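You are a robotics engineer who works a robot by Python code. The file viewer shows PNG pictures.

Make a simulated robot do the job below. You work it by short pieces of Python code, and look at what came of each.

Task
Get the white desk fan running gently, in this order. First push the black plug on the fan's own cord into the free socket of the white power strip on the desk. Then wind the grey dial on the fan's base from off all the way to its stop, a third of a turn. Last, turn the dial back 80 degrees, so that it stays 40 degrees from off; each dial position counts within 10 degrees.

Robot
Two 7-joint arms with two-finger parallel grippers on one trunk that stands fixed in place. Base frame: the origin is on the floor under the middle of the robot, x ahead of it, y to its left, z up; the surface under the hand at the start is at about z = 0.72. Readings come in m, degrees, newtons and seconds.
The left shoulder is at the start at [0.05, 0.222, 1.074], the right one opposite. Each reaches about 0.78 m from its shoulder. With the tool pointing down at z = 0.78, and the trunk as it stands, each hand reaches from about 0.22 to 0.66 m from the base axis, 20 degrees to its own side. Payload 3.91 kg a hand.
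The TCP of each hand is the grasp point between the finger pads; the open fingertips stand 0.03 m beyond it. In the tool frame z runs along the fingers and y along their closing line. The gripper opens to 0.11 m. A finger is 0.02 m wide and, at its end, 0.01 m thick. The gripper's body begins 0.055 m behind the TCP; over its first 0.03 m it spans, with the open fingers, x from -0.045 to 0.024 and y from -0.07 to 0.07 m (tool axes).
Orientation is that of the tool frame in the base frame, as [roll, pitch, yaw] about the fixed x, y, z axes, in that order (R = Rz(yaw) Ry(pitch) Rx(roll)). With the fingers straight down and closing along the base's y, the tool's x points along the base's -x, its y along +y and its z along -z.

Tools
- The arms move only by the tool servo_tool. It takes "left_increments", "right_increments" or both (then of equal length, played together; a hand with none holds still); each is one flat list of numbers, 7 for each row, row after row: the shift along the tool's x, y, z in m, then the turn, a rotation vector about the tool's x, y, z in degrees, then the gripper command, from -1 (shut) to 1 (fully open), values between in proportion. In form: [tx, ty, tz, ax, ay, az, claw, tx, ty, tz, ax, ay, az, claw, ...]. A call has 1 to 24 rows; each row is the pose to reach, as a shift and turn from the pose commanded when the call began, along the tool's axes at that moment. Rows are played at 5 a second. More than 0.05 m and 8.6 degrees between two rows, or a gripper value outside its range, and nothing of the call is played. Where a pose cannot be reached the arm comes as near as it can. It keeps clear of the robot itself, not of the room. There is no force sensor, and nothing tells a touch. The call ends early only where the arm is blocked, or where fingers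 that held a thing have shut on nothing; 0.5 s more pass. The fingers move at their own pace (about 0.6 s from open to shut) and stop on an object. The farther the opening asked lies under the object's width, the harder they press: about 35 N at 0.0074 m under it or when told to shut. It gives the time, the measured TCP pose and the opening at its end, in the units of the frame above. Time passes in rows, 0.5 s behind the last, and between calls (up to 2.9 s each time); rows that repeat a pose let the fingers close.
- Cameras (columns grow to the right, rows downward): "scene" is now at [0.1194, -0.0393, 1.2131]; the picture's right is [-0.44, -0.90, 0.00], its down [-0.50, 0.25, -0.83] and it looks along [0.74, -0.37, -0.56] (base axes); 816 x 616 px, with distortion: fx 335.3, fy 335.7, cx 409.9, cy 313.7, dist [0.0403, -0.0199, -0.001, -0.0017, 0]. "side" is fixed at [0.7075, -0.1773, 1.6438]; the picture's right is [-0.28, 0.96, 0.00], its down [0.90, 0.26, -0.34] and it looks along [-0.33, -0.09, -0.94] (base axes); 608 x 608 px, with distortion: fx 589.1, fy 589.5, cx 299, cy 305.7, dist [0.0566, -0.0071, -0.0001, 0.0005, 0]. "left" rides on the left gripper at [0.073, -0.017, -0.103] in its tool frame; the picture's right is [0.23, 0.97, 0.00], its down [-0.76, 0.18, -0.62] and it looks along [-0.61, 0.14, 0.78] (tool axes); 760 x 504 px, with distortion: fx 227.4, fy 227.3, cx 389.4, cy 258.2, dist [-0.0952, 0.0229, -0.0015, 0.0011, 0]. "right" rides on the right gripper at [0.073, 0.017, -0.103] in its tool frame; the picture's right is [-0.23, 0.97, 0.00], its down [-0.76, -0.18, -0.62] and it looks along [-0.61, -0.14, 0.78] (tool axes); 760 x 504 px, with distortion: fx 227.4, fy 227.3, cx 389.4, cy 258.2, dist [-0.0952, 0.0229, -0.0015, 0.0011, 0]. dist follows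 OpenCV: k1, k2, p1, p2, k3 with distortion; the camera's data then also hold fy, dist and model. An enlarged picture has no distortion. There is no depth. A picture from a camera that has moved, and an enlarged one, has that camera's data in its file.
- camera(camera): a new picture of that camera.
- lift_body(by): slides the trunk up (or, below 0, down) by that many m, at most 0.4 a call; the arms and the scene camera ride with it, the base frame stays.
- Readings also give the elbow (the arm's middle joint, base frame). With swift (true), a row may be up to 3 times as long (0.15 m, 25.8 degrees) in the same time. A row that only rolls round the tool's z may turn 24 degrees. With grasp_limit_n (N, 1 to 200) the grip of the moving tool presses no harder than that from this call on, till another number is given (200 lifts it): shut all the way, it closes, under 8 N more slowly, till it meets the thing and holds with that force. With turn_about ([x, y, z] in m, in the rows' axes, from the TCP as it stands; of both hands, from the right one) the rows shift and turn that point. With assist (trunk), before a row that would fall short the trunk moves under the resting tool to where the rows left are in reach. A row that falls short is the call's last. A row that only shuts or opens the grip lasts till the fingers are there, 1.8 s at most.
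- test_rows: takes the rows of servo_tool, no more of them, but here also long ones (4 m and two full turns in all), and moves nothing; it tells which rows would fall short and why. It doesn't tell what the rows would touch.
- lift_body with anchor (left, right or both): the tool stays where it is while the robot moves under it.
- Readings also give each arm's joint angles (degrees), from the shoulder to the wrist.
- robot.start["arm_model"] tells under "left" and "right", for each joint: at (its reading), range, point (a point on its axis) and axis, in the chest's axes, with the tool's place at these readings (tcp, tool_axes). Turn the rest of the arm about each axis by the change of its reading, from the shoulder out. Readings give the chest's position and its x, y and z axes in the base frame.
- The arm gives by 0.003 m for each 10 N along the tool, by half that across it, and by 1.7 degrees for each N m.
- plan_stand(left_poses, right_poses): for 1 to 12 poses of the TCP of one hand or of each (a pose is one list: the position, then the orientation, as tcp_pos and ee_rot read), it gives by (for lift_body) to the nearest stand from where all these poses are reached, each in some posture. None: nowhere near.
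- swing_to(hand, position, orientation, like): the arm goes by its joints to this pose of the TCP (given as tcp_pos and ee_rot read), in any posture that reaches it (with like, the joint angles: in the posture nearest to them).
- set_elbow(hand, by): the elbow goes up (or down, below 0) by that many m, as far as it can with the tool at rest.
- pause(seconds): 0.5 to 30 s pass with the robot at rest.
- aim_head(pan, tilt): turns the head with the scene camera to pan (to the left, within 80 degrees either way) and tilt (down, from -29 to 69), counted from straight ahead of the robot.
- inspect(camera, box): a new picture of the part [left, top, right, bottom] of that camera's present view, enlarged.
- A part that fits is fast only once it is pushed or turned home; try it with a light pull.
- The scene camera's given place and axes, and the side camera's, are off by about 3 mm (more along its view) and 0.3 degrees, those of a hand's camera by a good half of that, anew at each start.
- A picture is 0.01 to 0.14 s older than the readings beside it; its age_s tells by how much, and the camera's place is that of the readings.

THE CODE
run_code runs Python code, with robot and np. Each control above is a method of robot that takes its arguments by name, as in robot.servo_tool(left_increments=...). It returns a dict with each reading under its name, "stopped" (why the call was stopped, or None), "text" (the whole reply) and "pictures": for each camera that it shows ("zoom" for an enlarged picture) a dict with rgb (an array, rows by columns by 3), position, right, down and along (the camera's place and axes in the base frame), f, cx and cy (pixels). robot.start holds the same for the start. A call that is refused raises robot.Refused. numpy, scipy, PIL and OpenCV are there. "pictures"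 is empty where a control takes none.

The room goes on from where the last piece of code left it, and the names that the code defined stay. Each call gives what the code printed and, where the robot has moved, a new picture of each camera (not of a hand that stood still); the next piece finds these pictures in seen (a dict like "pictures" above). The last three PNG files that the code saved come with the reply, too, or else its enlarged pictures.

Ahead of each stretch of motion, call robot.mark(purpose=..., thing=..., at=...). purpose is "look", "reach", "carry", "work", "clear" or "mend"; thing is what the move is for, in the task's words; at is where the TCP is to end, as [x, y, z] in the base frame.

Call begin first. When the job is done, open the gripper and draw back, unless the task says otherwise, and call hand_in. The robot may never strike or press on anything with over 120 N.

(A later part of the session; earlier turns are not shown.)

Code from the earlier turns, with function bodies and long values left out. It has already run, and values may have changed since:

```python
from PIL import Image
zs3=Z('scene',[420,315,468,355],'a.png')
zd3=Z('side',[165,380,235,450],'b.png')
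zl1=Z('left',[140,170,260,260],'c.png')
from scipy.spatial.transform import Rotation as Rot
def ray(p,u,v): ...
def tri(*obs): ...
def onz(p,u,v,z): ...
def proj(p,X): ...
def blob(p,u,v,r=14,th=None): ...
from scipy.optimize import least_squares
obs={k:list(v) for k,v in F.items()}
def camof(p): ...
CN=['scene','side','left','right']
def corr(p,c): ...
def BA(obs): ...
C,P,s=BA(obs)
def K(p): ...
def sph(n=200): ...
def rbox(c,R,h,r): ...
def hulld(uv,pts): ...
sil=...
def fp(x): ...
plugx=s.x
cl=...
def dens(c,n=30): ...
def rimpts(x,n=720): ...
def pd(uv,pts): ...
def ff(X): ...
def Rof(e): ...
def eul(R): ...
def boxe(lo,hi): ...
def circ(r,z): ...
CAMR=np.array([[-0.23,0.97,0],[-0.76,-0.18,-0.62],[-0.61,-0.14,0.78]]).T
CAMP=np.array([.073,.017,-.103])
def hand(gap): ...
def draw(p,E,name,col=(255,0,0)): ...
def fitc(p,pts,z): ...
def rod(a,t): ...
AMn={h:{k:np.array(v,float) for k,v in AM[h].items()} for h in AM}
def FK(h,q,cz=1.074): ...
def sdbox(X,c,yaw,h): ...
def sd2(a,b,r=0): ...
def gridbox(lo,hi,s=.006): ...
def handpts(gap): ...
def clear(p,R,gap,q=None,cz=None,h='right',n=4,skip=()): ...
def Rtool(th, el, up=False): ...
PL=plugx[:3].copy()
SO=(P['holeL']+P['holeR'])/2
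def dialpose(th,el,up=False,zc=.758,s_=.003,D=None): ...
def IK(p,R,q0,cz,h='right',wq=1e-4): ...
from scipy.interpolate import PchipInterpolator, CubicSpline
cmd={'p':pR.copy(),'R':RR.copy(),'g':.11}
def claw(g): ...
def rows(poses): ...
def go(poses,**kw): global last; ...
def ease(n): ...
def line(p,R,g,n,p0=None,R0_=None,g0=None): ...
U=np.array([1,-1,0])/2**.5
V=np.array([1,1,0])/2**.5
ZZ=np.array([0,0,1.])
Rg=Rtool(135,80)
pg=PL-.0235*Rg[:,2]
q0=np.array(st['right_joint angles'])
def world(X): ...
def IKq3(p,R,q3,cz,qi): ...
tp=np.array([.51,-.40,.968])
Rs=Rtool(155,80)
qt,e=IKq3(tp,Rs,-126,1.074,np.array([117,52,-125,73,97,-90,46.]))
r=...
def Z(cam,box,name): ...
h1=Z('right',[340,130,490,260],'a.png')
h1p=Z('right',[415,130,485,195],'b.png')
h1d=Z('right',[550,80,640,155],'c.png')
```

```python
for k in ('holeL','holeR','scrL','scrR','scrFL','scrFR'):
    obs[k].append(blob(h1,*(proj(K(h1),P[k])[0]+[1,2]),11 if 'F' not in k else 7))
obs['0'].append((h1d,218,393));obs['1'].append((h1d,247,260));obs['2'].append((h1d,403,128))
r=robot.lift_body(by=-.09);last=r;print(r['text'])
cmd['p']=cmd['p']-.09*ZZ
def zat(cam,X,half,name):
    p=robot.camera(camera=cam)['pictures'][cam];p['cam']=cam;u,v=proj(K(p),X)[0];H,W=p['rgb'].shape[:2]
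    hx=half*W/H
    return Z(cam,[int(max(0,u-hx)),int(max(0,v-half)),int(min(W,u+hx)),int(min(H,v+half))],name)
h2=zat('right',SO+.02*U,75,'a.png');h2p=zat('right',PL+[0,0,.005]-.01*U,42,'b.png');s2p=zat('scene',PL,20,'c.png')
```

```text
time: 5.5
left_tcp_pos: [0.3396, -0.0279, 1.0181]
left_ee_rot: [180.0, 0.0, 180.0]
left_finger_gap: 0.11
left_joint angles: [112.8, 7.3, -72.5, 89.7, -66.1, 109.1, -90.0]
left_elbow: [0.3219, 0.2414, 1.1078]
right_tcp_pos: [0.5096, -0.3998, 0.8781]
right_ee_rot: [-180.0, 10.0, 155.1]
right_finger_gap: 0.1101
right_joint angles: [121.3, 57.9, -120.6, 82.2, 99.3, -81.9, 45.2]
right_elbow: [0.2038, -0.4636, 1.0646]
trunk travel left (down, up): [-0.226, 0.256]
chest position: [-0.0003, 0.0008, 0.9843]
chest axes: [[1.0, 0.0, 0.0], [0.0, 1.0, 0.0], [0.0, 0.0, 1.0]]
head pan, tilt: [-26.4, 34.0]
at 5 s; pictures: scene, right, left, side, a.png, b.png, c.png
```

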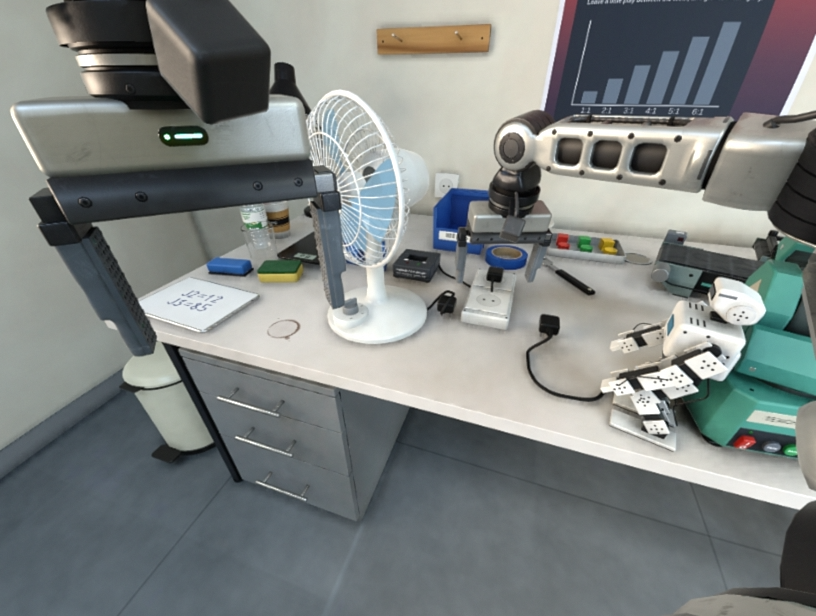

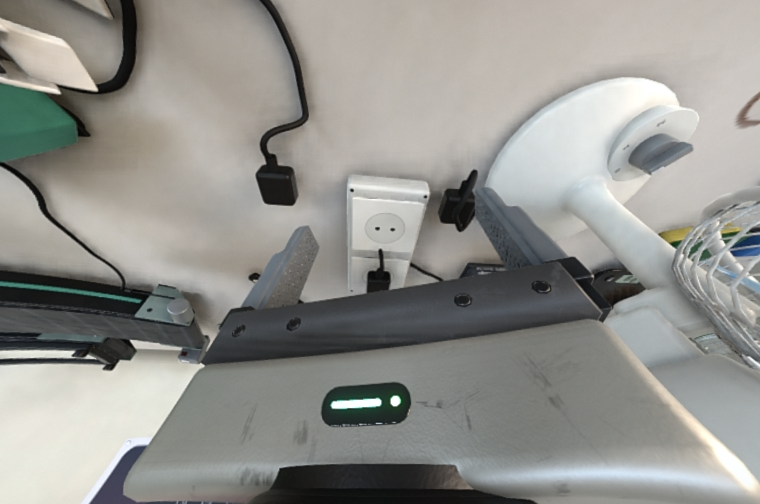

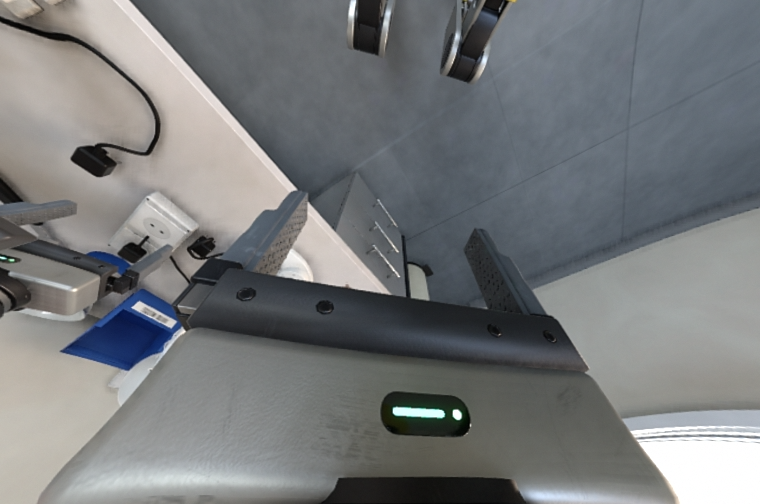

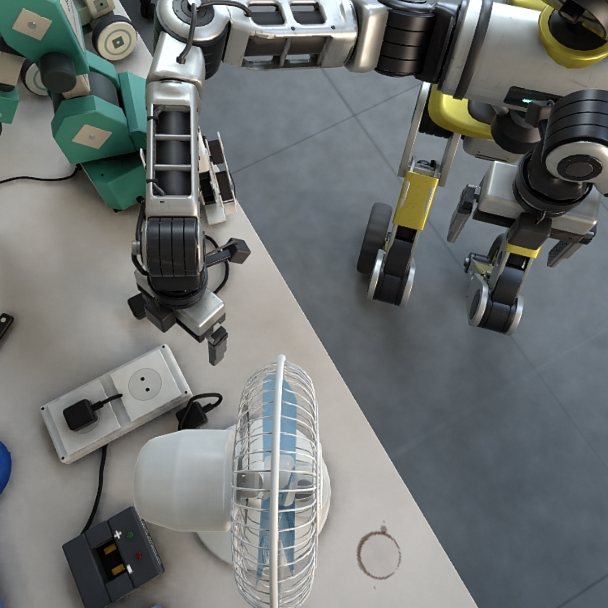

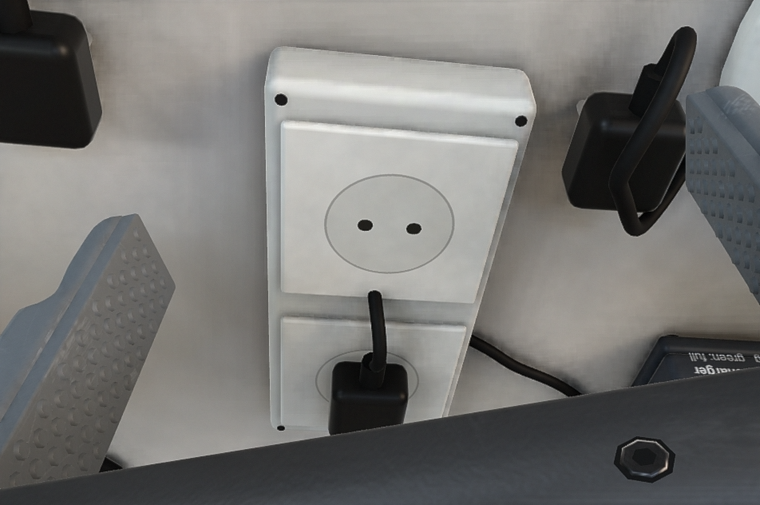

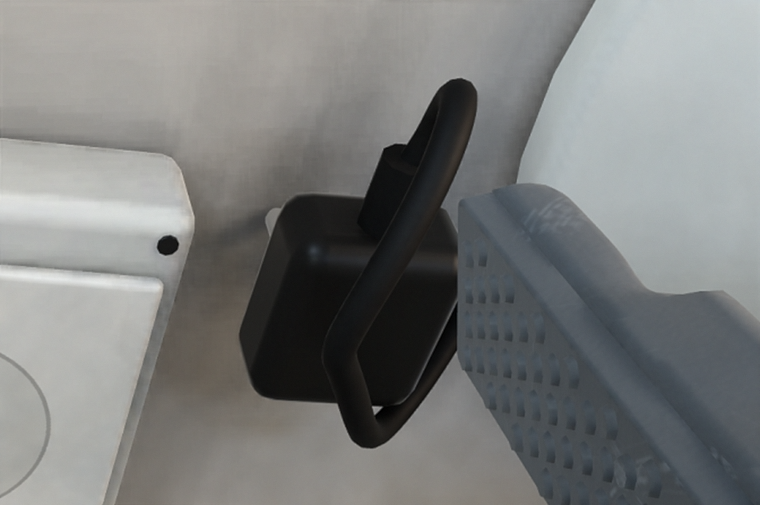

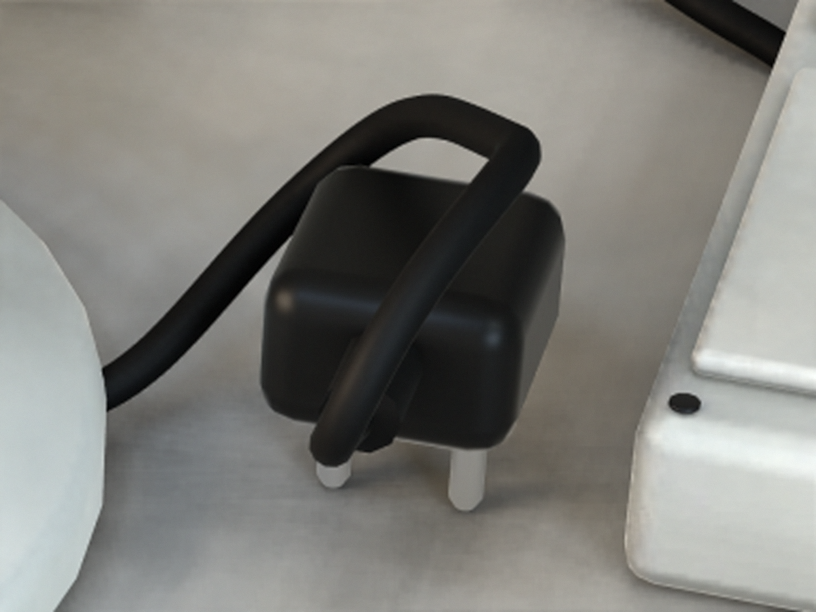

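```python
for k,uv in {'holeL':(413,228),'holeR':(365,225),'scrL':(521,121),'scrR':(281,100)}.items(): obs[k].append(blob(h2,*uv,12))
s2=zat('scene',SO,36,'c.png')
for k in ('holeL','holeR','scrL','scrR'):
    uv=proj(K(s2),P[k])[0];b=blob(s2,*uv,16);obs[k].append(b);print(k,uv,b[1:])
C,P,s=BA(obs);print(s.cost)
for k in C: print(k,C[k][:3],np.degrees(C[k][3:]))
for k in P: print(k,P[k])
SO=(P['holeL']+P['holeR'])/2
sil=[(K(zs3),sil[0][1]),(K(zd3),sil[1][1]),
 (K(h1p),[(275,202),(250,213),(236,243),(220,310),(206,368),(215,410),(232,428),(290,432),(360,438),(385,415),(410,345),(434,275),(420,238),(405,215),(310,205)]),
 (K(h2p),[(305,194),(350,197),(282,209),(260,273),(239,338),(250,380),(270,398),(320,402),(400,405),(415,385),(440,330),(445,212)]),
 (K(s2p),[(262,375),(265,305),(290,240),(320,185),(345,166),(400,173),(460,182),(550,201),(565,235),(558,310),(540,370),(515,435),(490,449),(430,443),(300,420),(275,412)])]
s=least_squares(fp,plugx,x_scale=[.001]*3+[.02]+[.001]*4,diff_step=1e-4);print(s.x,np.degrees(s.x[3]),s.fun.round(1));plugx=s.x;PL=plugx[:3].copy()
def fp2(x):
    R=Rot.from_euler('xyz',[x[8],x[9],x[3]]).as_matrix();B=rbox(x[:3],R,x[4:7],x[7])
    return np.concatenate([hulld(proj(p,B),pts) for p,pts in sil])
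s=least_squares(fp2,[*plugx,0.01,0.01],x_scale=[.001]*3+[.02]+[.001]*4+[.02]*2,diff_step=1e-4);print(s.x,np.degrees(s.x[[8,9,3]]),s.fun.round(1))
def uvz(X): return np.array([(X-PL)@U,(X-PL)@V,X[2]])
print('pins',uvz(onz(K(s2p),466,497,.7215)),uvz(onz(K(s2p),333,474,.7215)))
ch=[(497,285),(465,320),(440,355),(410,400),(380,440),(340,462),(320,420),(305,380),(293,345),(308,295),(340,235),(375,165),(410,70)]
cs2=[(105,390),(160,345),(220,270),(290,195),(360,140),(430,115),(480,130),(520,150),(490,200),(430,280),(380,360),(332,445)]
for u,v in ch:
    best=min(((tri((K(h1p),u,v),(K(s2p),*q))) for q in dens(cs2,10)),key=lambda t:t[1][0]+ 0.0003*np.linalg.norm(dens(cl)-proj(K(zl1),t[0]),axis=1).min())
    print((u,v),uvz(best[0]),best[1][0].round(4))
print('strip side',[uvz(onz(K(h1p),*uv,.745)) for uv in [(155,240),(125,380),(100,490)]])
print('strip side',[uvz(onz(K(s2p),*uv,.745)) for uv in [(645,400),(720,190)]])
print('SO',uvz(SO), 'hole dir',np.degrees(np.arctan2(*(P['holeL']-P['holeR'])[1::-1])))
```

```text
holeL [374.9915 299.6542] (np.float64(374.08796296296293), np.float64(300.375))
holeR [451.8545 312.4173] (np.float64(450.92660550458714), np.float64(313.197247706422))
scrL [211.4417 392.8888] (np.float64(210.54777070063693), np.float64(394.0700636942675))
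scrR [564.6835 455.8657] (np.float64(563.5595238095239), np.float64(457.0))
25.312778936955265
scene [ 0.0015 -0.0029 -0.002 ] [ 0.0166  0.0175 -0.0988]
side [-0.0002  0.0008 -0.0033] [-0.2005 -0.1088  0.0697]
left [-0.001  -0.0012 -0.0005] [ 0.1128 -0.0139  0.093 ]
right [ 0.0003 -0.0007 -0.0005] [-0.4062  0.0102  0.0209]
holeL [ 0.595  -0.4528  0.7531]
holeR [ 0.5816 -0.4663  0.7531]
scrL [ 0.5826 -0.396   0.749 ]
scrR [ 0.524  -0.4547  0.749 ]
scrFL [ 0.7228 -0.5359  0.7491]
scrFR [ 0.6642 -0.5946  0.7491]
0 [ 0.6791 -0.2088  0.757 ]
1 [ 0.6531 -0.2017  0.757 ]
2 [ 0.6462 -0.176   0.757 ]
red [ 0.814  -0.3781  0.7616]
green [ 0.7924 -0.3993  0.762 ]
st1 [ 0.6779 -0.059   0.7208]
st2 [ 0.7656 -0.0521  0.7209]
[ 0.6163 -0.3739  0.7514 -0.7569  0.0199  0.0179  0.0116  0.0059] -43.36792115398606 [-0.7 -0.5 -0.6 -1.9 -0.1  1.3  0.3  1.2  1.6  0.4  2.3  2.1  1.4 -0.2  1.3 -1.  -1.6  0.7 -1.9 -2.6 -1.  -0.3  1.4  3.3  2.5  1.4  2.   1.8 -0.8
 -0.3  1.7 -1.7 -1.6 -1.5 -1.2 -1.2 -1.8 -2.8 -0.8 -2.2 -0.6  0.7 -1.   1.6  1.6 -5.1 -5.5 -4.4 -3.  -0.3  0.9  2.9  4.   6.3  1.2  1.1 -3.7 -0.7
  0.2  1.5 -2.6 -0.8 -1.7 -1.5 -0.2  0.   0.3  2.9  3.4  0.7 -0.1 -1.3  1.4]
[ 0.6163 -0.3739  0.7514 -0.7578  0.0198  0.0179  0.0116  0.0058 -0.0058  0.0049] [ -0.3349   0.2809 -43.4206] [-0.6 -0.7 -0.7 -1.9  0.1  1.4  0.2  1.   1.8  0.1  2.2  2.2  1.6 -0.   1.  -1.2 -1.6  0.7 -1.8 -2.5 -0.9 -0.2  1.4  3.3  2.5  1.5  2.1  1.9 -0.8
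 -0.3  1.8 -1.7 -1.5 -1.5 -1.4 -1.1 -1.9 -2.9 -0.7 -2.  -0.7  0.4 -0.9  1.5  1.6 -5.  -5.4 -4.3 -3.1 -0.4  1.   2.7  4.   6.4  1.3  1.  -3.7 -0.4
  0.1  1.4 -2.5 -0.4 -1.5 -1.5 -0.4  0.3  0.   2.8  3.6  0.9  0.1 -1.7  1.1]
pins [-0.0001 -0.0095  0.7215] [-0.0006  0.0096  0.7215]
(497, 285) [-0.002   0.0432  0.7296] 0.0001
(465, 320) [0.0043 0.0378 0.7335] 0.0
(440, 355) [0.0087 0.0323 0.7411] 0.0003
(410, 400) [0.0144 0.0256 0.7502] 0.0003
(380, 440) [0.0204 0.0196 0.7566] 0.0002
(340, 462) [0.0205 0.009  0.7663] 0.0002
(320, 420) [ 0.0055 -0.0024  0.778 ] 0.0001
(305, 380) [-0.0048 -0.0094  0.783 ] 0.0001
(293, 345) [-0.0121 -0.0145  0.785 ] 0.0001
(308, 295) [-0.0206 -0.0137  0.7835] 0.0002
(340, 235) [-0.0314 -0.0118  0.7834] 0.0002
(375, 165) [-0.0298  0.0032  0.748 ] 0.0001
(410, 70) [-0.0539 -0.0043  0.7708] 0.0002
strip side [array([-0.0104, -0.0337,  0.745 ]), array([ 0.0188, -0.0333,  0.745 ]), array([ 0.0448, -0.0333,  0.745 ])]
strip side [array([-0.0034, -0.0335,  0.745 ]), array([ 0.0549, -0.0328,  0.745 ])]
SO [ 0.0409 -0.0804  0.7531] hole dir 45.14026959608834
at 5 s; pictures: c.png
```

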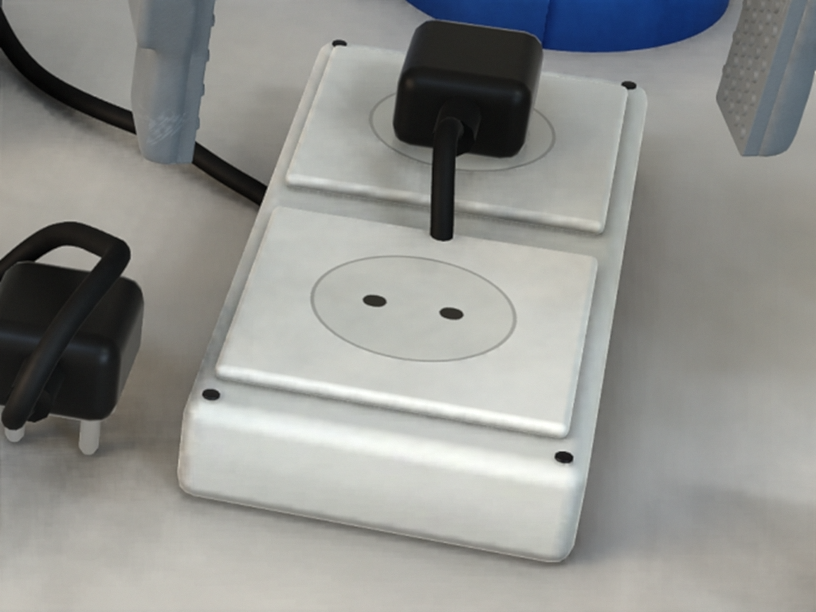

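```python
def fid(p): return (camof(p),)+tuple(np.round(p['position'],4))
FO={}
def corr2(p,c,fo):
    return corr(p,{camof(p):c[camof(p)]+fo.get(fid(p),0)})
def K(p): return corr2(p,C,FO)
def BA2(obs):
    keys=list(obs);fr=sorted({fid(o[0]) for v in obs.values() for o in v});nf=len(fr)
    x0=np.concatenate([np.zeros(24+6*nf)]+[tri(*obs[k])[0] for k in keys]);o0=24+6*nf
    sig={'scene':1,'side':1,'left':.6,'right':.6}
    def un(x): return {n:x[6*i:6*i+6] for i,n in enumerate(CN)},{n:x[24+6*i:30+6*i] for i,n in enumerate(fr)},{k:x[o0+3*i:o0+3+3*i] for i,k in enumerate(keys)}
    def f(x):
        c,fo,P=un(x);r=[]
        for n in CN: r+=list(c[n]/(sig[n]*np.array([.002,.002,.003,.0035,.0035,.0035])))
        for n in fr: r+=list(fo[n]/np.array([.0005]*3+[.001]*3))
        for k in keys:
            for p,u,v in obs[k]:
                r+=list((proj(corr2(p,c,fo),P[k])[0]-[u,v])/(3 if k in('red','green') else 1.5 if k in '012' or k[:2]=='st' else .5))
        for grp in (['scrL','scrR','scrFL','scrFR'],['0','1','2'],['st1','st2'],['holeL','holeR']):
            for k in grp[1:]: r.append((P[k][2]-P[grp[0]][2])/.0001)
        return np.array(r)
    s=least_squares(f,x0,x_scale=0.001);return *un(s.x),s
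C,FO,P,s=BA2(obs);print(s.cost)
for k in C: print(k,C[k][:3],np.degrees(C[k][3:]))
for k in FO: print(k,FO[k][:3],np.degrees(FO[k][3:]))
for k in P: print(k,P[k])
SO=(P['holeL']+P['holeR'])/2
sil=[(K(p),b[1]) for p,b in zip((zs3,zd3,h1p,h2p,s2p),sil)]
s=least_squares(fp,plugx,x_scale=[.001]*3+[.02]+[.001]*4,diff_step=1e-4);print(s.x,np.degrees(s.x[3]),s.fun.round(1));plugx=s.x;PL=plugx[:3].copy()
print('pins',uvz(onz(K(s2p),466,497,P['st1'][2]+.002)),uvz(onz(K(s2p),333,474,P['st1'][2]+.002)))
pm,Rm=np.array(last['right_tcp_pos']),Rof(last['right_ee_rot'])
hf=Z('right',[260,160,540,310],'a.png')
draw(corr(hf,C),[e@Rm.T+pm for e in hand(.11)[:48]],'a.png')
sf=Z('scene',[445,215,560,300],'b.png')
draw(K(sf),[e@cmd['R'].T+cmd['p'] for e in hand(.11)[:48]],'b.png')
df=Z('side',[110,220,270,380],'c.png')
draw(K(df),[e@cmd['R'].T+cmd['p'] for e in hand(.11)[:48]+[e@CAMR.T+CAMP for e in boxe([-.016,-.016,-.025],[.016,.016,.002])]],'c.png')
```

```text
10.802450379280547
scene [ 0.0016 -0.0017 -0.0022] [-0.0085  0.0221 -0.022 ]
side [ 0.0001  0.0009 -0.0034] [-0.189  -0.0974  0.0916]
left [-0.0005 -0.0013 -0.0002] [ 0.1136 -0.0045  0.141 ]
right [0.0003 0.     0.0001] [-0.0934 -0.0447 -0.0675]
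('left', np.float64(0.27), np.float64(-0.0441), np.float64(1.2099)) [-0.0001 -0.0002 -0.    ] [ 0.0258 -0.001   0.032 ]
('right', np.float64(0.2015), np.float64(-0.3586), np.float64(1.1326)) [0.0001 0.0004 0.0001] [-0.0445  0.0049 -0.0104]
('right', np.float64(0.437), np.float64(-0.3461), np.float64(1.0572)) [0.     0.0004 0.0001] [-0.0299 -0.0121 -0.006 ]
('right', np.float64(0.4371), np.float64(-0.3468), np.float64(0.9692)) [-0.     -0.0008 -0.0002] [ 0.0532 -0.003   0.0011]
('scene', np.float64(0.1193), np.float64(-0.0393), np.float64(1.1237)) [ 0.0001 -0.      0.    ] [ 0.0007  0.0053 -0.0039]
('scene', np.float64(0.1194), np.float64(-0.0393), np.float64(1.2131)) [ 0.     -0.0001 -0.0001] [-0.0014 -0.0035  0.0022]
('side', np.float64(0.7075), np.float64(-0.1773), np.float64(1.6438)) [ 0.      0.0001 -0.0001] [-0.0154 -0.0079  0.0075]
holeL [ 0.5948 -0.4532  0.7511]
holeR [ 0.5814 -0.4667  0.7511]
scrL [ 0.5824 -0.3962  0.747 ]
scrR [ 0.5236 -0.4551  0.7469]
scrFL [ 0.7228 -0.5365  0.747 ]
scrFR [ 0.6641 -0.5953  0.747 ]
0 [ 0.6791 -0.2086  0.7554]
1 [ 0.6531 -0.2015  0.7554]
2 [ 0.6462 -0.1757  0.7554]
red [ 0.8144 -0.3784  0.7595]
green [ 0.7927 -0.3997  0.7599]
st1 [ 0.6781 -0.0585  0.7193]
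st2 [ 0.766  -0.0517  0.7193]
[ 0.6161 -0.374   0.7495 -0.759   0.0199  0.018   0.0116  0.006 ] -43.485021376944275 [-0.4 -0.2 -0.3 -1.5 -0.   1.   0.   0.7  0.9 -0.2  1.8  1.9  1.5  0.   1.7 -0.4 -1.5  0.5 -2.3 -2.9 -1.2 -0.6  1.1  3.1  2.6  1.6  2.3  2.1 -0.6
 -0.1 -0.1 -2.5 -1.5 -1.4 -1.  -0.3  0.3 -1.   0.9 -1.6 -0.2  0.9 -1.8  0.4 -0.2 -1.3 -1.4 -3.2 -2.9 -1.3 -1.2 -0.3  0.6  3.8  1.   0.9 -0.1 -1.8
 -0.8  0.9 -3.  -0.1 -0.9 -0.6  1.1  0.9  0.8  3.5  4.   0.3 -1.1 -2.3  0.2]
pins [-0.0024 -0.01    0.7213] [-0.0028  0.0091  0.7213]
at 5 s; pictures: a.png, b.png, c.png
```

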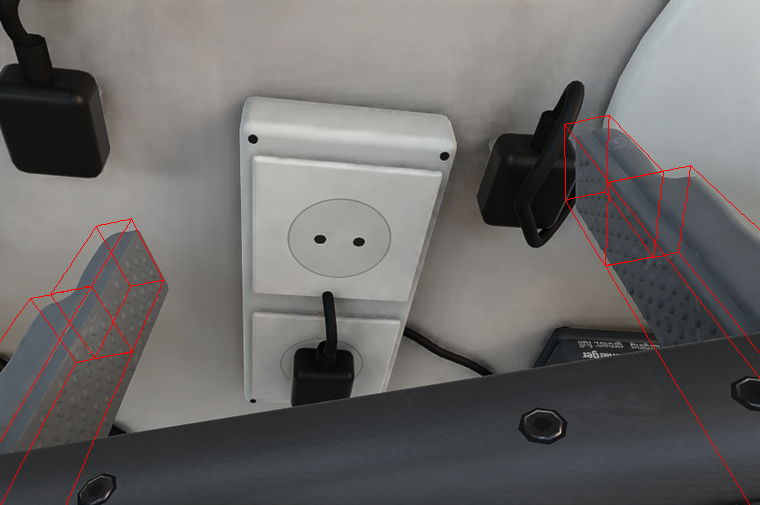

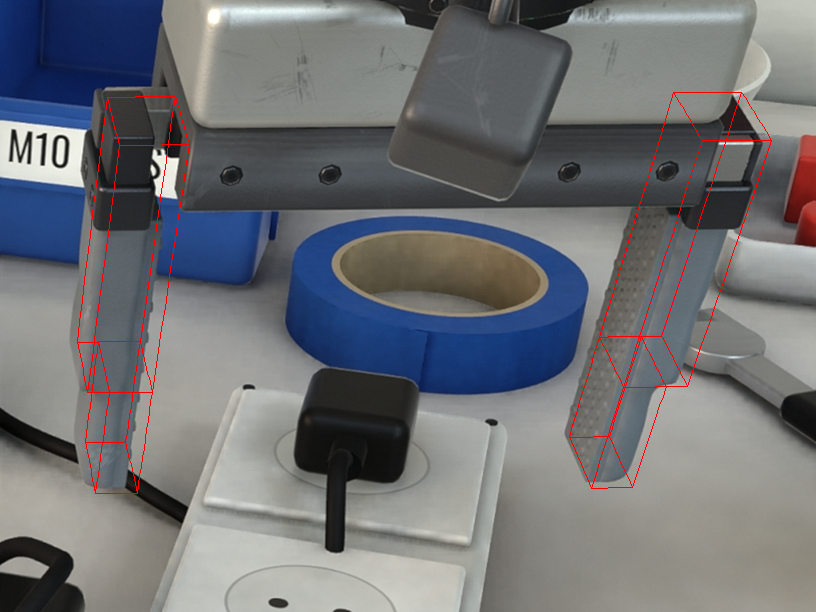

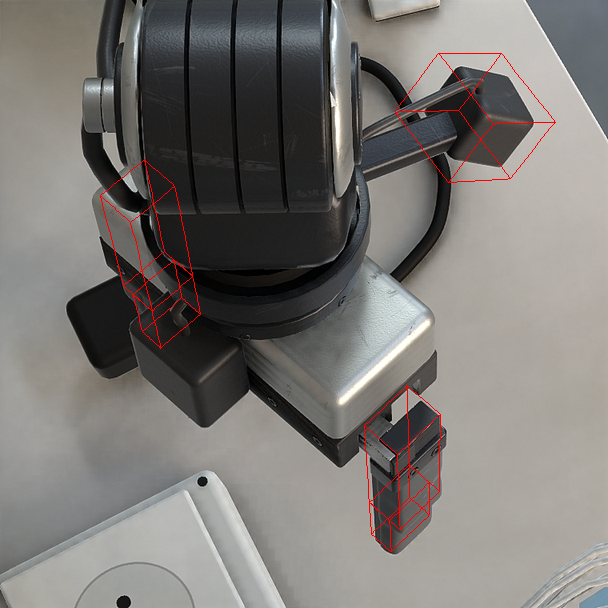

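```python
def spline(way,n,ez=True):
    # way: list of (p,R,g) after the present commanded pose
    W=[(cmd['p'],cmd['R'],cmd['g'])]+list(way)
    X=np.array([np.concatenate([w[0],Rot.from_matrix(w[1]@W[0][1].T).as_rotvec(),[w[2]]]) for w in W])
    d=np.linalg.norm(np.diff(X[:,:3],axis=0),axis=1)+.1*np.linalg.norm(np.diff(X[:,3:6],axis=0),axis=1);d=d**.8
    s=np.concatenate([[0],np.cumsum(d)])/d.sum();f=PchipInterpolator(s,X)
    return [(x[:3],Rot.from_rotvec(x[3:6]).as_matrix()@W[0][1],x[6]) for x in f(np.minimum(ease(n),1))]
def check(path,skip=(('fing','desk'),('fing','base')),n=3):
    q=np.array(last['right_joint angles']);cz=last['chest position'][2];pp,Rp=cmd['p'],cmd['R']
    for p,R,g in path:
        q,e=IK(p,R,q,cz);print(p.round(3),'step',round(np.linalg.norm(p-pp),3),round(np.degrees(Rot.from_matrix(R@Rp.T).magnitude()),1),round(g,3),round(e,4),clear(p,R,max(g,.03),q,cz,n=n,skip=skip));pp,Rp=p,R
    print(q.round(0),robot.test_rows(right_increments=rows(path))['text'])
Rg=Rtool(136.5,80);tip=np.array([PL[0],PL[1],.743])-.002*U;pg=tip-.03*Rg[:,2]
path=spline([(pg+.066*ZZ-.03*V,Rtool(150,80),.045),(pg+.05*ZZ+.002*U-.002*V,Rtool(145,80),.045),(pg+.026*ZZ,Rg,.045)],12)
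check(path)
robot.mark(purpose='reach',thing="the black plug on the fan's cord",at=[float(x) for x in pg])
r=go(path)
h3p=zat('right',PL+[0,0,.005],70,'b.png');s3p=zat('scene',PL+.01*ZZ,26,'c.png')
```

```text
[ 0.52  -0.4    0.874] step 0.011 0.2 0.099 0.0 [(0.059, 'fing', 'cageS'), (0.0618, 'body', 'cageS'), (0.0635, 'elbow', 'toy')]
[ 0.533 -0.399  0.868] step 0.014 0.4 0.086 0.0 [(0.0562, 'body', 'cageS'), (0.0605, 'elbow', 'toy'), (0.061, 'fing', 'cageS')]
[ 0.548 -0.398  0.861] step 0.016 0.7 0.071 0.0 [(0.0494, 'body', 'cageS'), (0.0581, 'elbow', 'toy'), (0.0594, 'body', 'cage')]
[ 0.563 -0.396  0.854] step 0.017 1.0 0.058 0.0 [(0.0425, 'body', 'cageS'), (0.0519, 'body', 'cage'), (0.0539, 'wrist', 'cageS')]
[ 0.577 -0.394  0.846] step 0.016 1.2 0.049 0.0 [(0.0391, 'body', 'cageS'), (0.0459, 'body', 'cage'), (0.0508, 'wrist', 'cageS')]
[ 0.589 -0.39   0.839] step 0.015 1.4 0.045 0.0 [(0.0386, 'body', 'cageS'), (0.0416, 'body', 'cage'), (0.0452, 'body', 'motor')]
[ 0.601 -0.383  0.832] step 0.015 1.7 0.045 0.0 [(0.0325, 'cam', 'cageS'), (0.035, 'body', 'cage'), (0.0351, 'body', 'cageS')]
[ 0.609 -0.374  0.826] step 0.014 2.1 0.045 0.0 [(0.0182, 'cam', 'cageS'), (0.0272, 'cam', 'cage'), (0.0278, 'body', 'cage')]
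[ 0.611 -0.371  0.819] step 0.008 2.4 0.045 0.0 [(0.0135, 'cam', 'cageS'), (0.0215, 'cam', 'cage'), (0.0257, 'body', 'cage')]
[ 0.611 -0.37   0.812] step 0.008 2.7 0.045 0.0 [(0.0116, 'cam', 'cageS'), (0.0185, 'cam', 'cage'), (0.0259, 'body', 'cage')]
[ 0.611 -0.369  0.804] step 0.007 2.6 0.045 0.0 [(0.0104, 'cam', 'cageS'), (0.0165, 'cam', 'cage'), (0.0211, 'fing', 'strip')]
[ 0.611 -0.369  0.799] step 0.006 2.1 0.045 0.0 [(0.0097, 'cam', 'cageS'), (0.0153, 'fing', 'strip'), (0.0154, 'cam', 'cage')]
[ 101.   34. -118.   48.  103.  -75.   55.] every row is in reach
time: 8.3
right_tcp_pos: [0.609, -0.3678, 0.7961]
right_ee_rot: [-179.8, 10.1, 136.4]
right_finger_gap: 0.0447
right_joint angles: [101.9, 34.1, -120.0, 48.7, 104.5, -74.0, 55.3]
right_elbow: [0.3022, -0.3763, 1.0248]
right joints allow a turn about the tool's z of: [120.0, -220.0]
trunk travel left (down, up): [-0.226, 0.256]
chest position: [-0.0003, 0.0008, 0.9838]
head pan, tilt: [-26.4, 34.0]
stopped None err [-0.0019  0.0012 -0.0024] [-0.2116  0.0632 -0.1349]
at 8 s; pictures: scene, right, side, b.png, c.png
```

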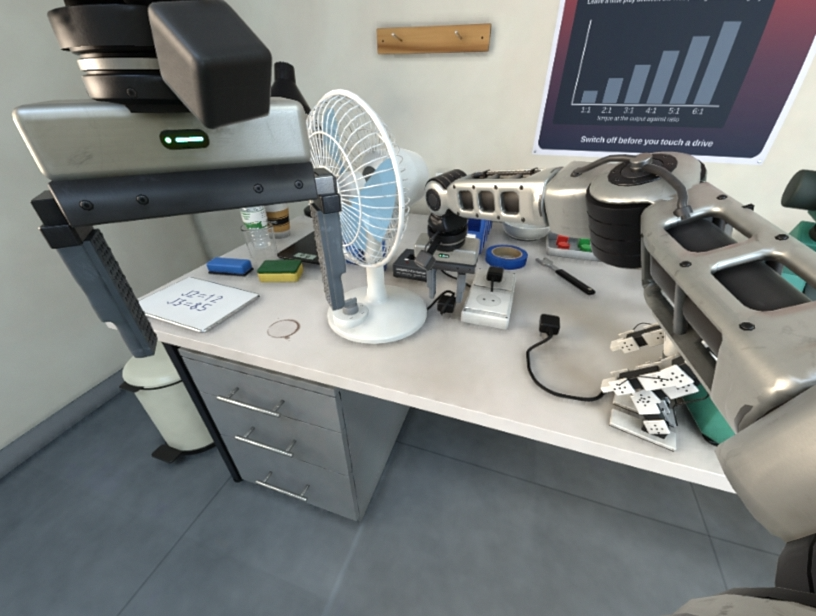

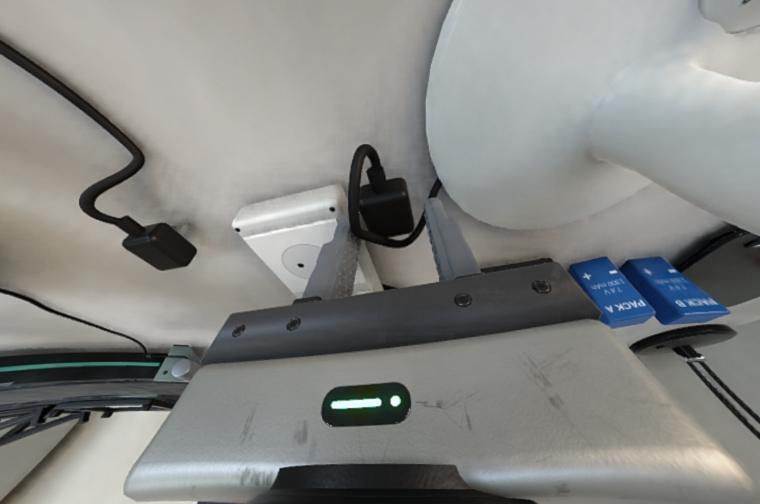

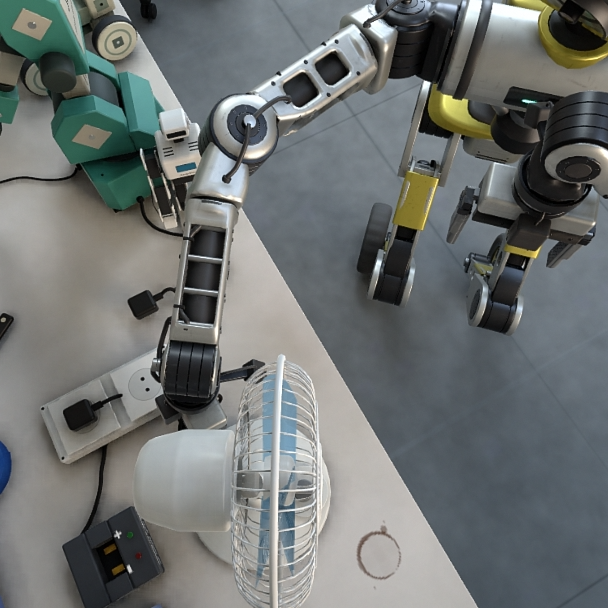

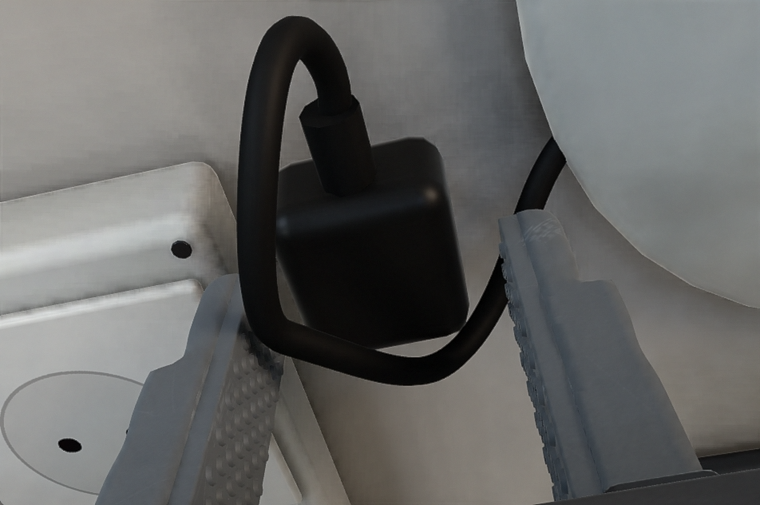

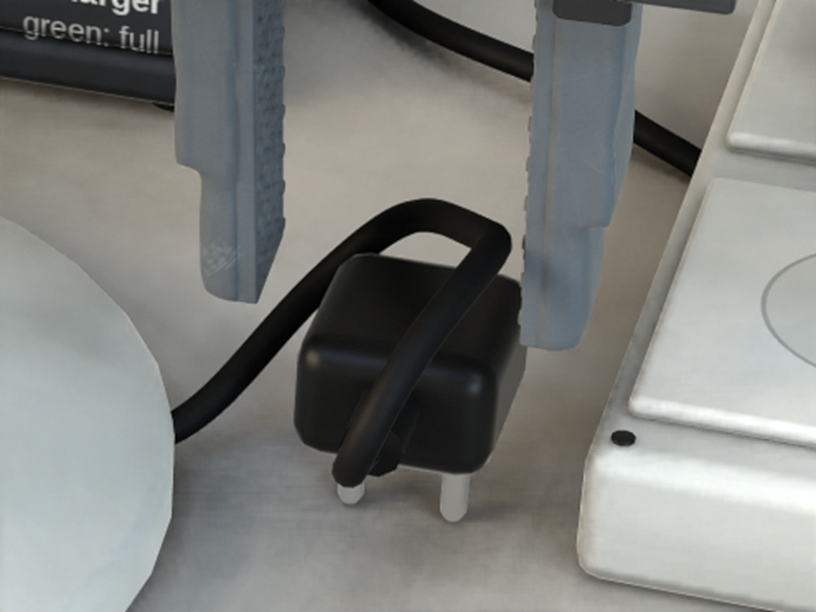

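```python
h3=Z('right',[215,175,365,275],'a.png')
for k in ('holeR','scrL','scrR'):
    uv=proj(K(h3),P[k])[0];b=blob(h3,*uv,18);obs[k].append(b);print(k,uv,b[1:])
s3=zat('scene',SO,36,'c.png')
for k in ('holeL','holeR','scrL','scrR'):
    uv=proj(K(s3),P[k])[0];b=blob(s3,*uv,16);obs[k].append(b);print(k,uv,b[1:])
C,FO,P,s=BA2(obs);print(s.cost)
for k in C: print(k,C[k][:3],np.degrees(C[k][3:]))
for k in FO: print(k[0],FO[k][:3],np.degrees(FO[k][3:]))
SO=(P['holeL']+P['holeR'])/2;print('SO',SO,P['st1'])
sil=[(K(p),b[1]) for p,b in zip((zs3,zd3,h1p,h2p,s2p),sil)]+[(K(h3p),[(290,164),(380,142),(415,137),(441,155),(455,225),(468,305),(455,333),(400,344),(360,349),(303,318),(285,275)])]
s=least_squares(fp,plugx,x_scale=[.001]*3+[.02]+[.001]*4,diff_step=1e-4);print(s.x,np.degrees(s.x[3]),s.fun[-11:].round(1));plugx=s.x;PL=plugx[:3].copy()
x,e=tri((K(h3p),499,218),(K(s3p),257,302));print('L near',uvz(x),e)
print('R near',uvz(onz(K(s3p),521,347,x[2])),'L far',uvz(onz(K(s3p),286,222,x[2]+.003)))
pm,Rm=np.array(last['right_tcp_pos']),Rof(last['right_ee_rot'])
for c in ([.01,.0224,.03],[.01,-.0224,.03],[-.01,.0224,.03]): print('meas',uvz(pm+Rm@c),'cmd',uvz(cmd['p']+cmd['R']@c))
draw(K(h3p),[e@Rm.T+pm for e in hand(.0447)[:48]],'a.png');draw(K(s3p),[e@Rm.T+pm for e in hand(.0447)[:48]],'b.png')
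```

```text
holeR [460.9858 446.346 ] (np.float64(453.38024691358027), np.float64(453.11358024691356))
scrL [614.7994 178.9442] (np.float64(605.4774346793349), np.float64(186.21852731591449))
scrR [139.4914 273.6551] (np.float64(131.7745803357314), np.float64(280.3333333333333))
holeL [374.7329 307.312 ] (np.float64(374.6650717703349), np.float64(307.0143540669857))
holeR [451.5761 320.0557] (np.float64(451.5321100917431), np.float64(319.72935779816515))
scrL [211.2507 400.9117] (np.float64(210.93506493506493), np.float64(400.87012987012986))
scrR [564.3523 463.7632] (np.float64(564.2601156069364), np.float64(463.6184971098266))
14.253068737052459
scene [ 0.002  -0.0018 -0.0021] [ 0.0064  0.0583 -0.0318]
side [ 0.0003  0.0005 -0.0021] [-0.1398 -0.1054  0.116 ]
left [-0.0008 -0.0015 -0.0006] [ 0.1338 -0.0315  0.1452]
right [ 0.0003 -0.0001 -0.001 ] [-0.079  -0.0944 -0.0935]
left [-0.0001 -0.0003 -0.    ] [ 0.0303 -0.0071  0.0329]
right [0.0002 0.0005 0.0001] [-0.0536  0.0222 -0.0115]
right [-0.0002  0.0005  0.0001] [-0.0373 -0.0271 -0.0071]
right [-0.0003 -0.0006 -0.0003] [ 0.0377 -0.0211 -0.0039]
right [ 0.0004 -0.0005 -0.0001] [0.0353 0.0045 0.0012]
scene [ 0. -0.  0.] [0.003  0.0026 0.0019]
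scene [ 0. -0. -0.] [ 0.008   0.0079 -0.0055]
scene [ 0.     -0.0001 -0.0001] [-0.0104 -0.0058  0.0011]
side [ 0.      0.     -0.0001] [-0.0114 -0.0086  0.0095]
SO [ 0.5866 -0.4597  0.7526] [ 0.6765 -0.0594  0.7206]
[ 0.6145 -0.374   0.7509 -0.7613  0.0198  0.0179  0.0115  0.0059] -43.61906498445286 [ 0.3  1.3 -1.1 -1.  -0.7 -2.1  0.6 -0.1 -2.7 -0.3  0.3]
L near [-0.0133  0.0256  0.7662] [0. 0.]
R near [-0.0131 -0.0212  0.7662] L far [0.0101 0.0267 0.7692]
meas [-0.0134  0.0226  0.7647] cmd [-0.0113  0.0232  0.7673]
meas [-0.0124 -0.0221  0.7649] cmd [-0.0102 -0.0216  0.7673]
meas [0.0063 0.0231 0.7682] cmd [0.0084 0.0237 0.7707]
at 8 s; pictures: c.png, a.png, b.png
```

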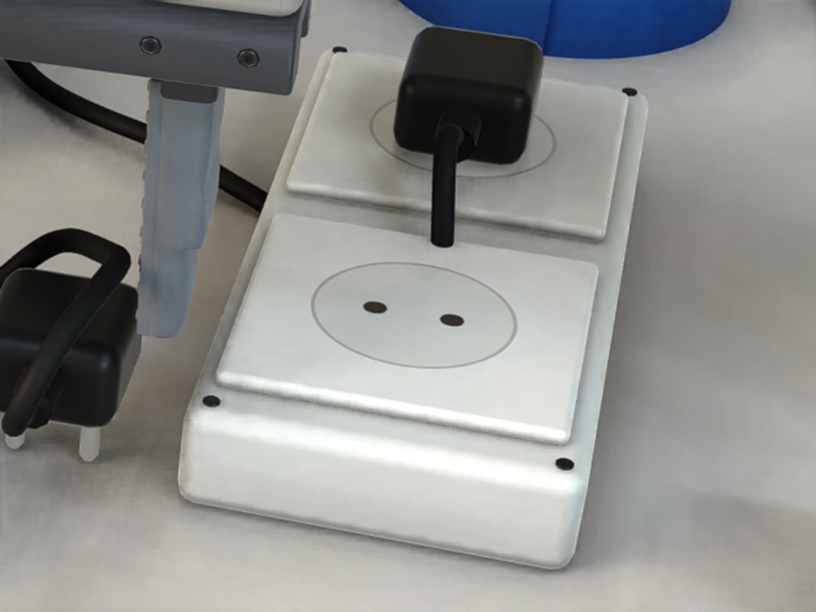

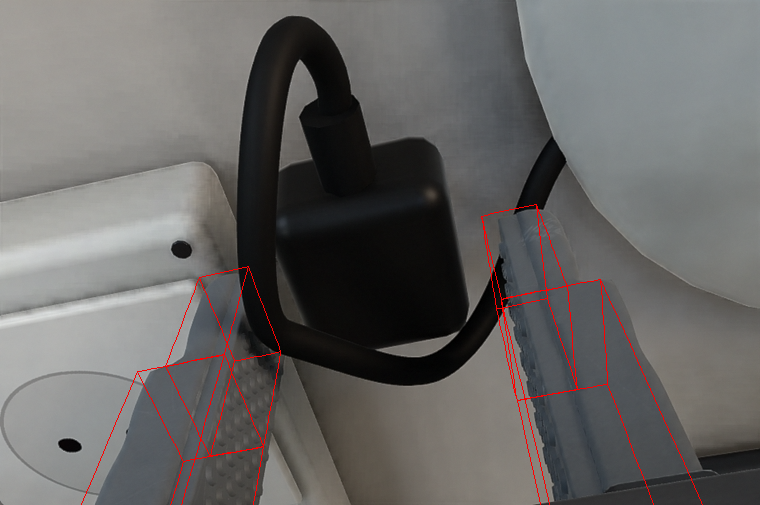

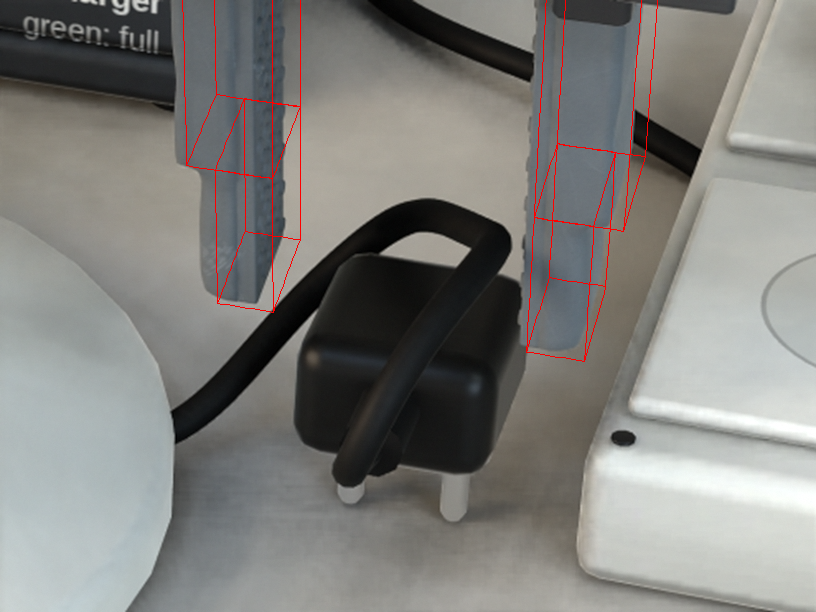

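```python
pg=cmd['p']-.002*V+.0008*U-.0228*ZZ
path=line(pg,Rg,.045,4)+[(pg,Rg,.045),(pg,Rg,0.0)]
robot.mark(purpose='reach',thing="the black plug on the fan's cord",at=[float(x) for x in pg])
r=go(path)
h4p=Z('right',[270,130,480,290],'b.png');s4p=zat('scene',PL+.005*ZZ,24,'c.png')
```

```text
time: 10.2
right_tcp_pos: [0.6101, -0.3702, 0.7759]
right_ee_rot: [-179.9, 10.1, 136.6]
right_finger_gap: 0.0346
right_joint angles: [99.4, 34.4, -119.6, 48.4, 103.8, -71.8, 55.3]
right_elbow: [0.3055, -0.3762, 1.0195]
right joints allow a turn about the tool's z of: [120.0, -220.0]
trunk travel left (down, up): [-0.226, 0.256]
chest position: [-0.0003, 0.0008, 0.9838]
head pan, tilt: [-26.4, 34.0]
stopped None err [0.0001 0.0008 0.0002] [-0.1403 -0.0049  0.0825]
at 10 s; pictures: scene, right, side, b.png, c.png
```

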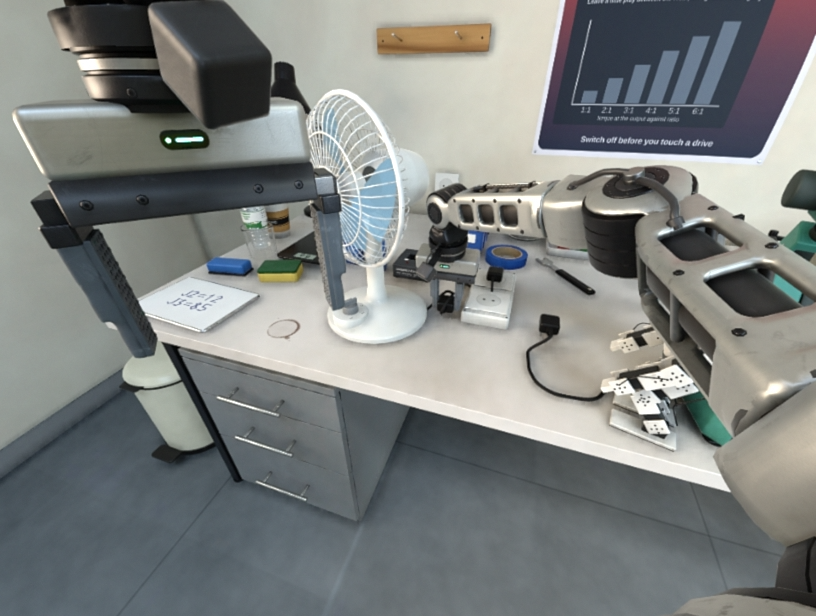

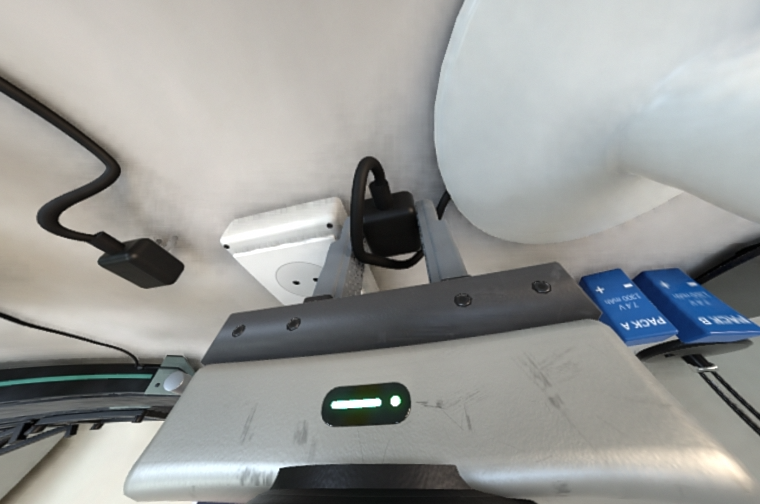

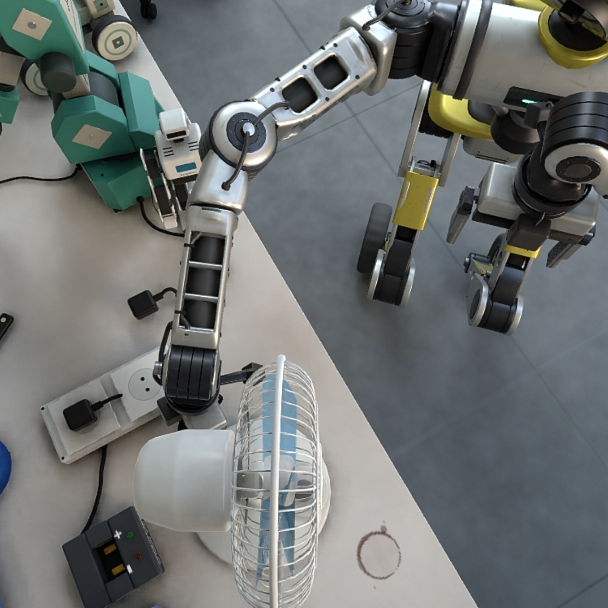

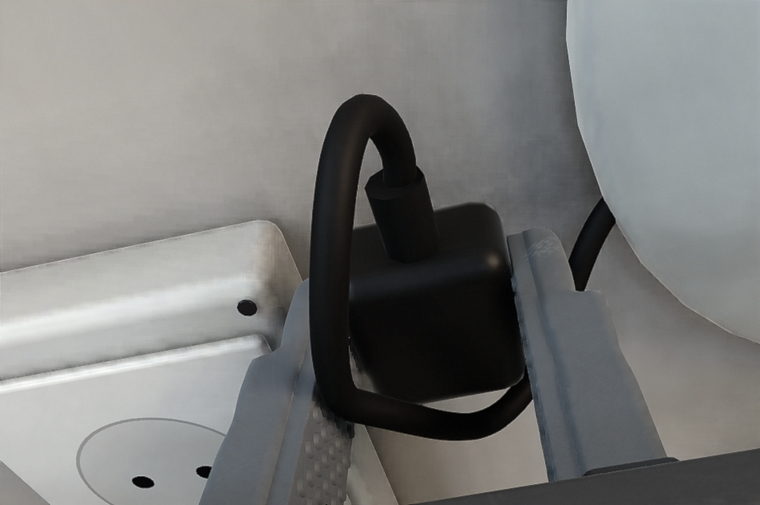

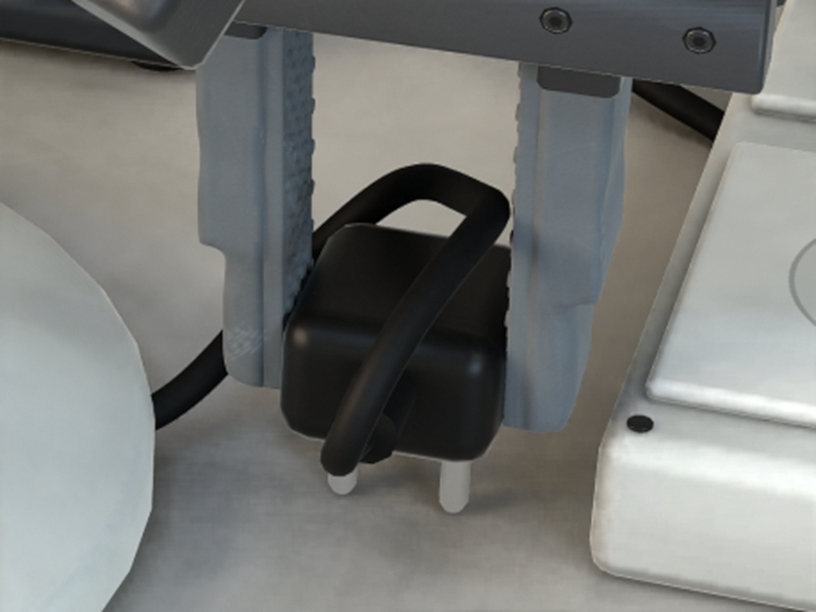

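```python
pgrasp=cmd['p'].copy();dS=SO-PL;dS[2]=0;print(dS)
Ri=Rtool(135.1,80)
plug_in_tool=Rg.T@(PL-pgrasp)
def tcp_for(pl,R): return pl-R@plug_in_tool
phov=tcp_for(PL+dS+.0365*ZZ,Ri)
path=spline([(pgrasp+.018*ZZ+.01*dS,Rg,0),(pgrasp+.034*ZZ+.13*dS,Rg,0),(pgrasp+.039*ZZ+.35*dS,Rtool(136,80),0)],7)
check(path,skip=(('fing','desk'),('fing','base'),('fing','strip')))
robot.mark(purpose='carry',thing="the black plug on the fan's cord",at=[float(x) for x in phov])
r=go(path)
h5p=Z('right',[270,100,510,300],'b.png');s5p=zat('scene',PL+.025*ZZ+.3*dS,36,'c.png')
```

```text
[-0.0279 -0.0857  0.    ]
[ 0.61  -0.371  0.782] step 0.006 0.0 0.0 0.0 [(0.0195, 'cam', 'cageS'), (0.0248, 'cam', 'cage'), (0.0256, 'wrist', 'cage')]
[ 0.61  -0.372  0.79 ] step 0.008 0.0 0.0 0.0 [(0.0154, 'cam', 'cageS'), (0.0213, 'cam', 'cage'), (0.0262, 'wrist', 'cage')]
[ 0.609 -0.374  0.799] step 0.01 0.0 0.0 0.0 [(0.0118, 'cam', 'cageS'), (0.0193, 'cam', 'cage'), (0.028, 'wrist', 'cageS')]
[ 0.607 -0.38   0.808] step 0.011 0.0 0.0 0.0 [(0.0125, 'cam', 'cageS'), (0.0223, 'cam', 'cage'), (0.0341, 'wrist', 'cageS')]
[ 0.605 -0.387  0.812] step 0.009 0.1 0.0 0.0 [(0.0179, 'cam', 'cageS'), (0.0276, 'cam', 'cage'), (0.0409, 'wrist', 'cageS')]
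[ 0.602 -0.395  0.814] step 0.008 0.2 0.0 0.0 [(0.024, 'cam', 'cageS'), (0.0339, 'cam', 'cage'), (0.0445, 'body', 'motor')]
[ 0.6   -0.401  0.815] step 0.006 0.2 0.0 0.0 [(0.0293, 'cam', 'cageS'), (0.0391, 'cam', 'cage'), (0.0468, 'body', 'motor')]
[ 104.   38. -118.   49.  103.  -76.   52.] every row is in reach
time: 11.9
right_tcp_pos: [0.6004, -0.3981, 0.8112]
right_ee_rot: [179.7, 9.2, 136.4]
right_finger_gap: 0.0346
right_joint angles: [102.8, 38.1, -117.7, 48.5, 103.6, -76.4, 51.4]
right_elbow: [0.2917, -0.3925, 1.03]
right joints allow a turn about the tool's z of: [120.0, -220.0]
trunk travel left (down, up): [-0.226, 0.256]
chest position: [0.0002, 0.0007, 0.9839]
head pan, tilt: [-26.4, 34.0]
stopped None err [ 0.0001  0.0029 -0.0035] [0.7672 0.3727 0.45  ]
at 12 s; pictures: scene, right, side, b.png, c.png
```

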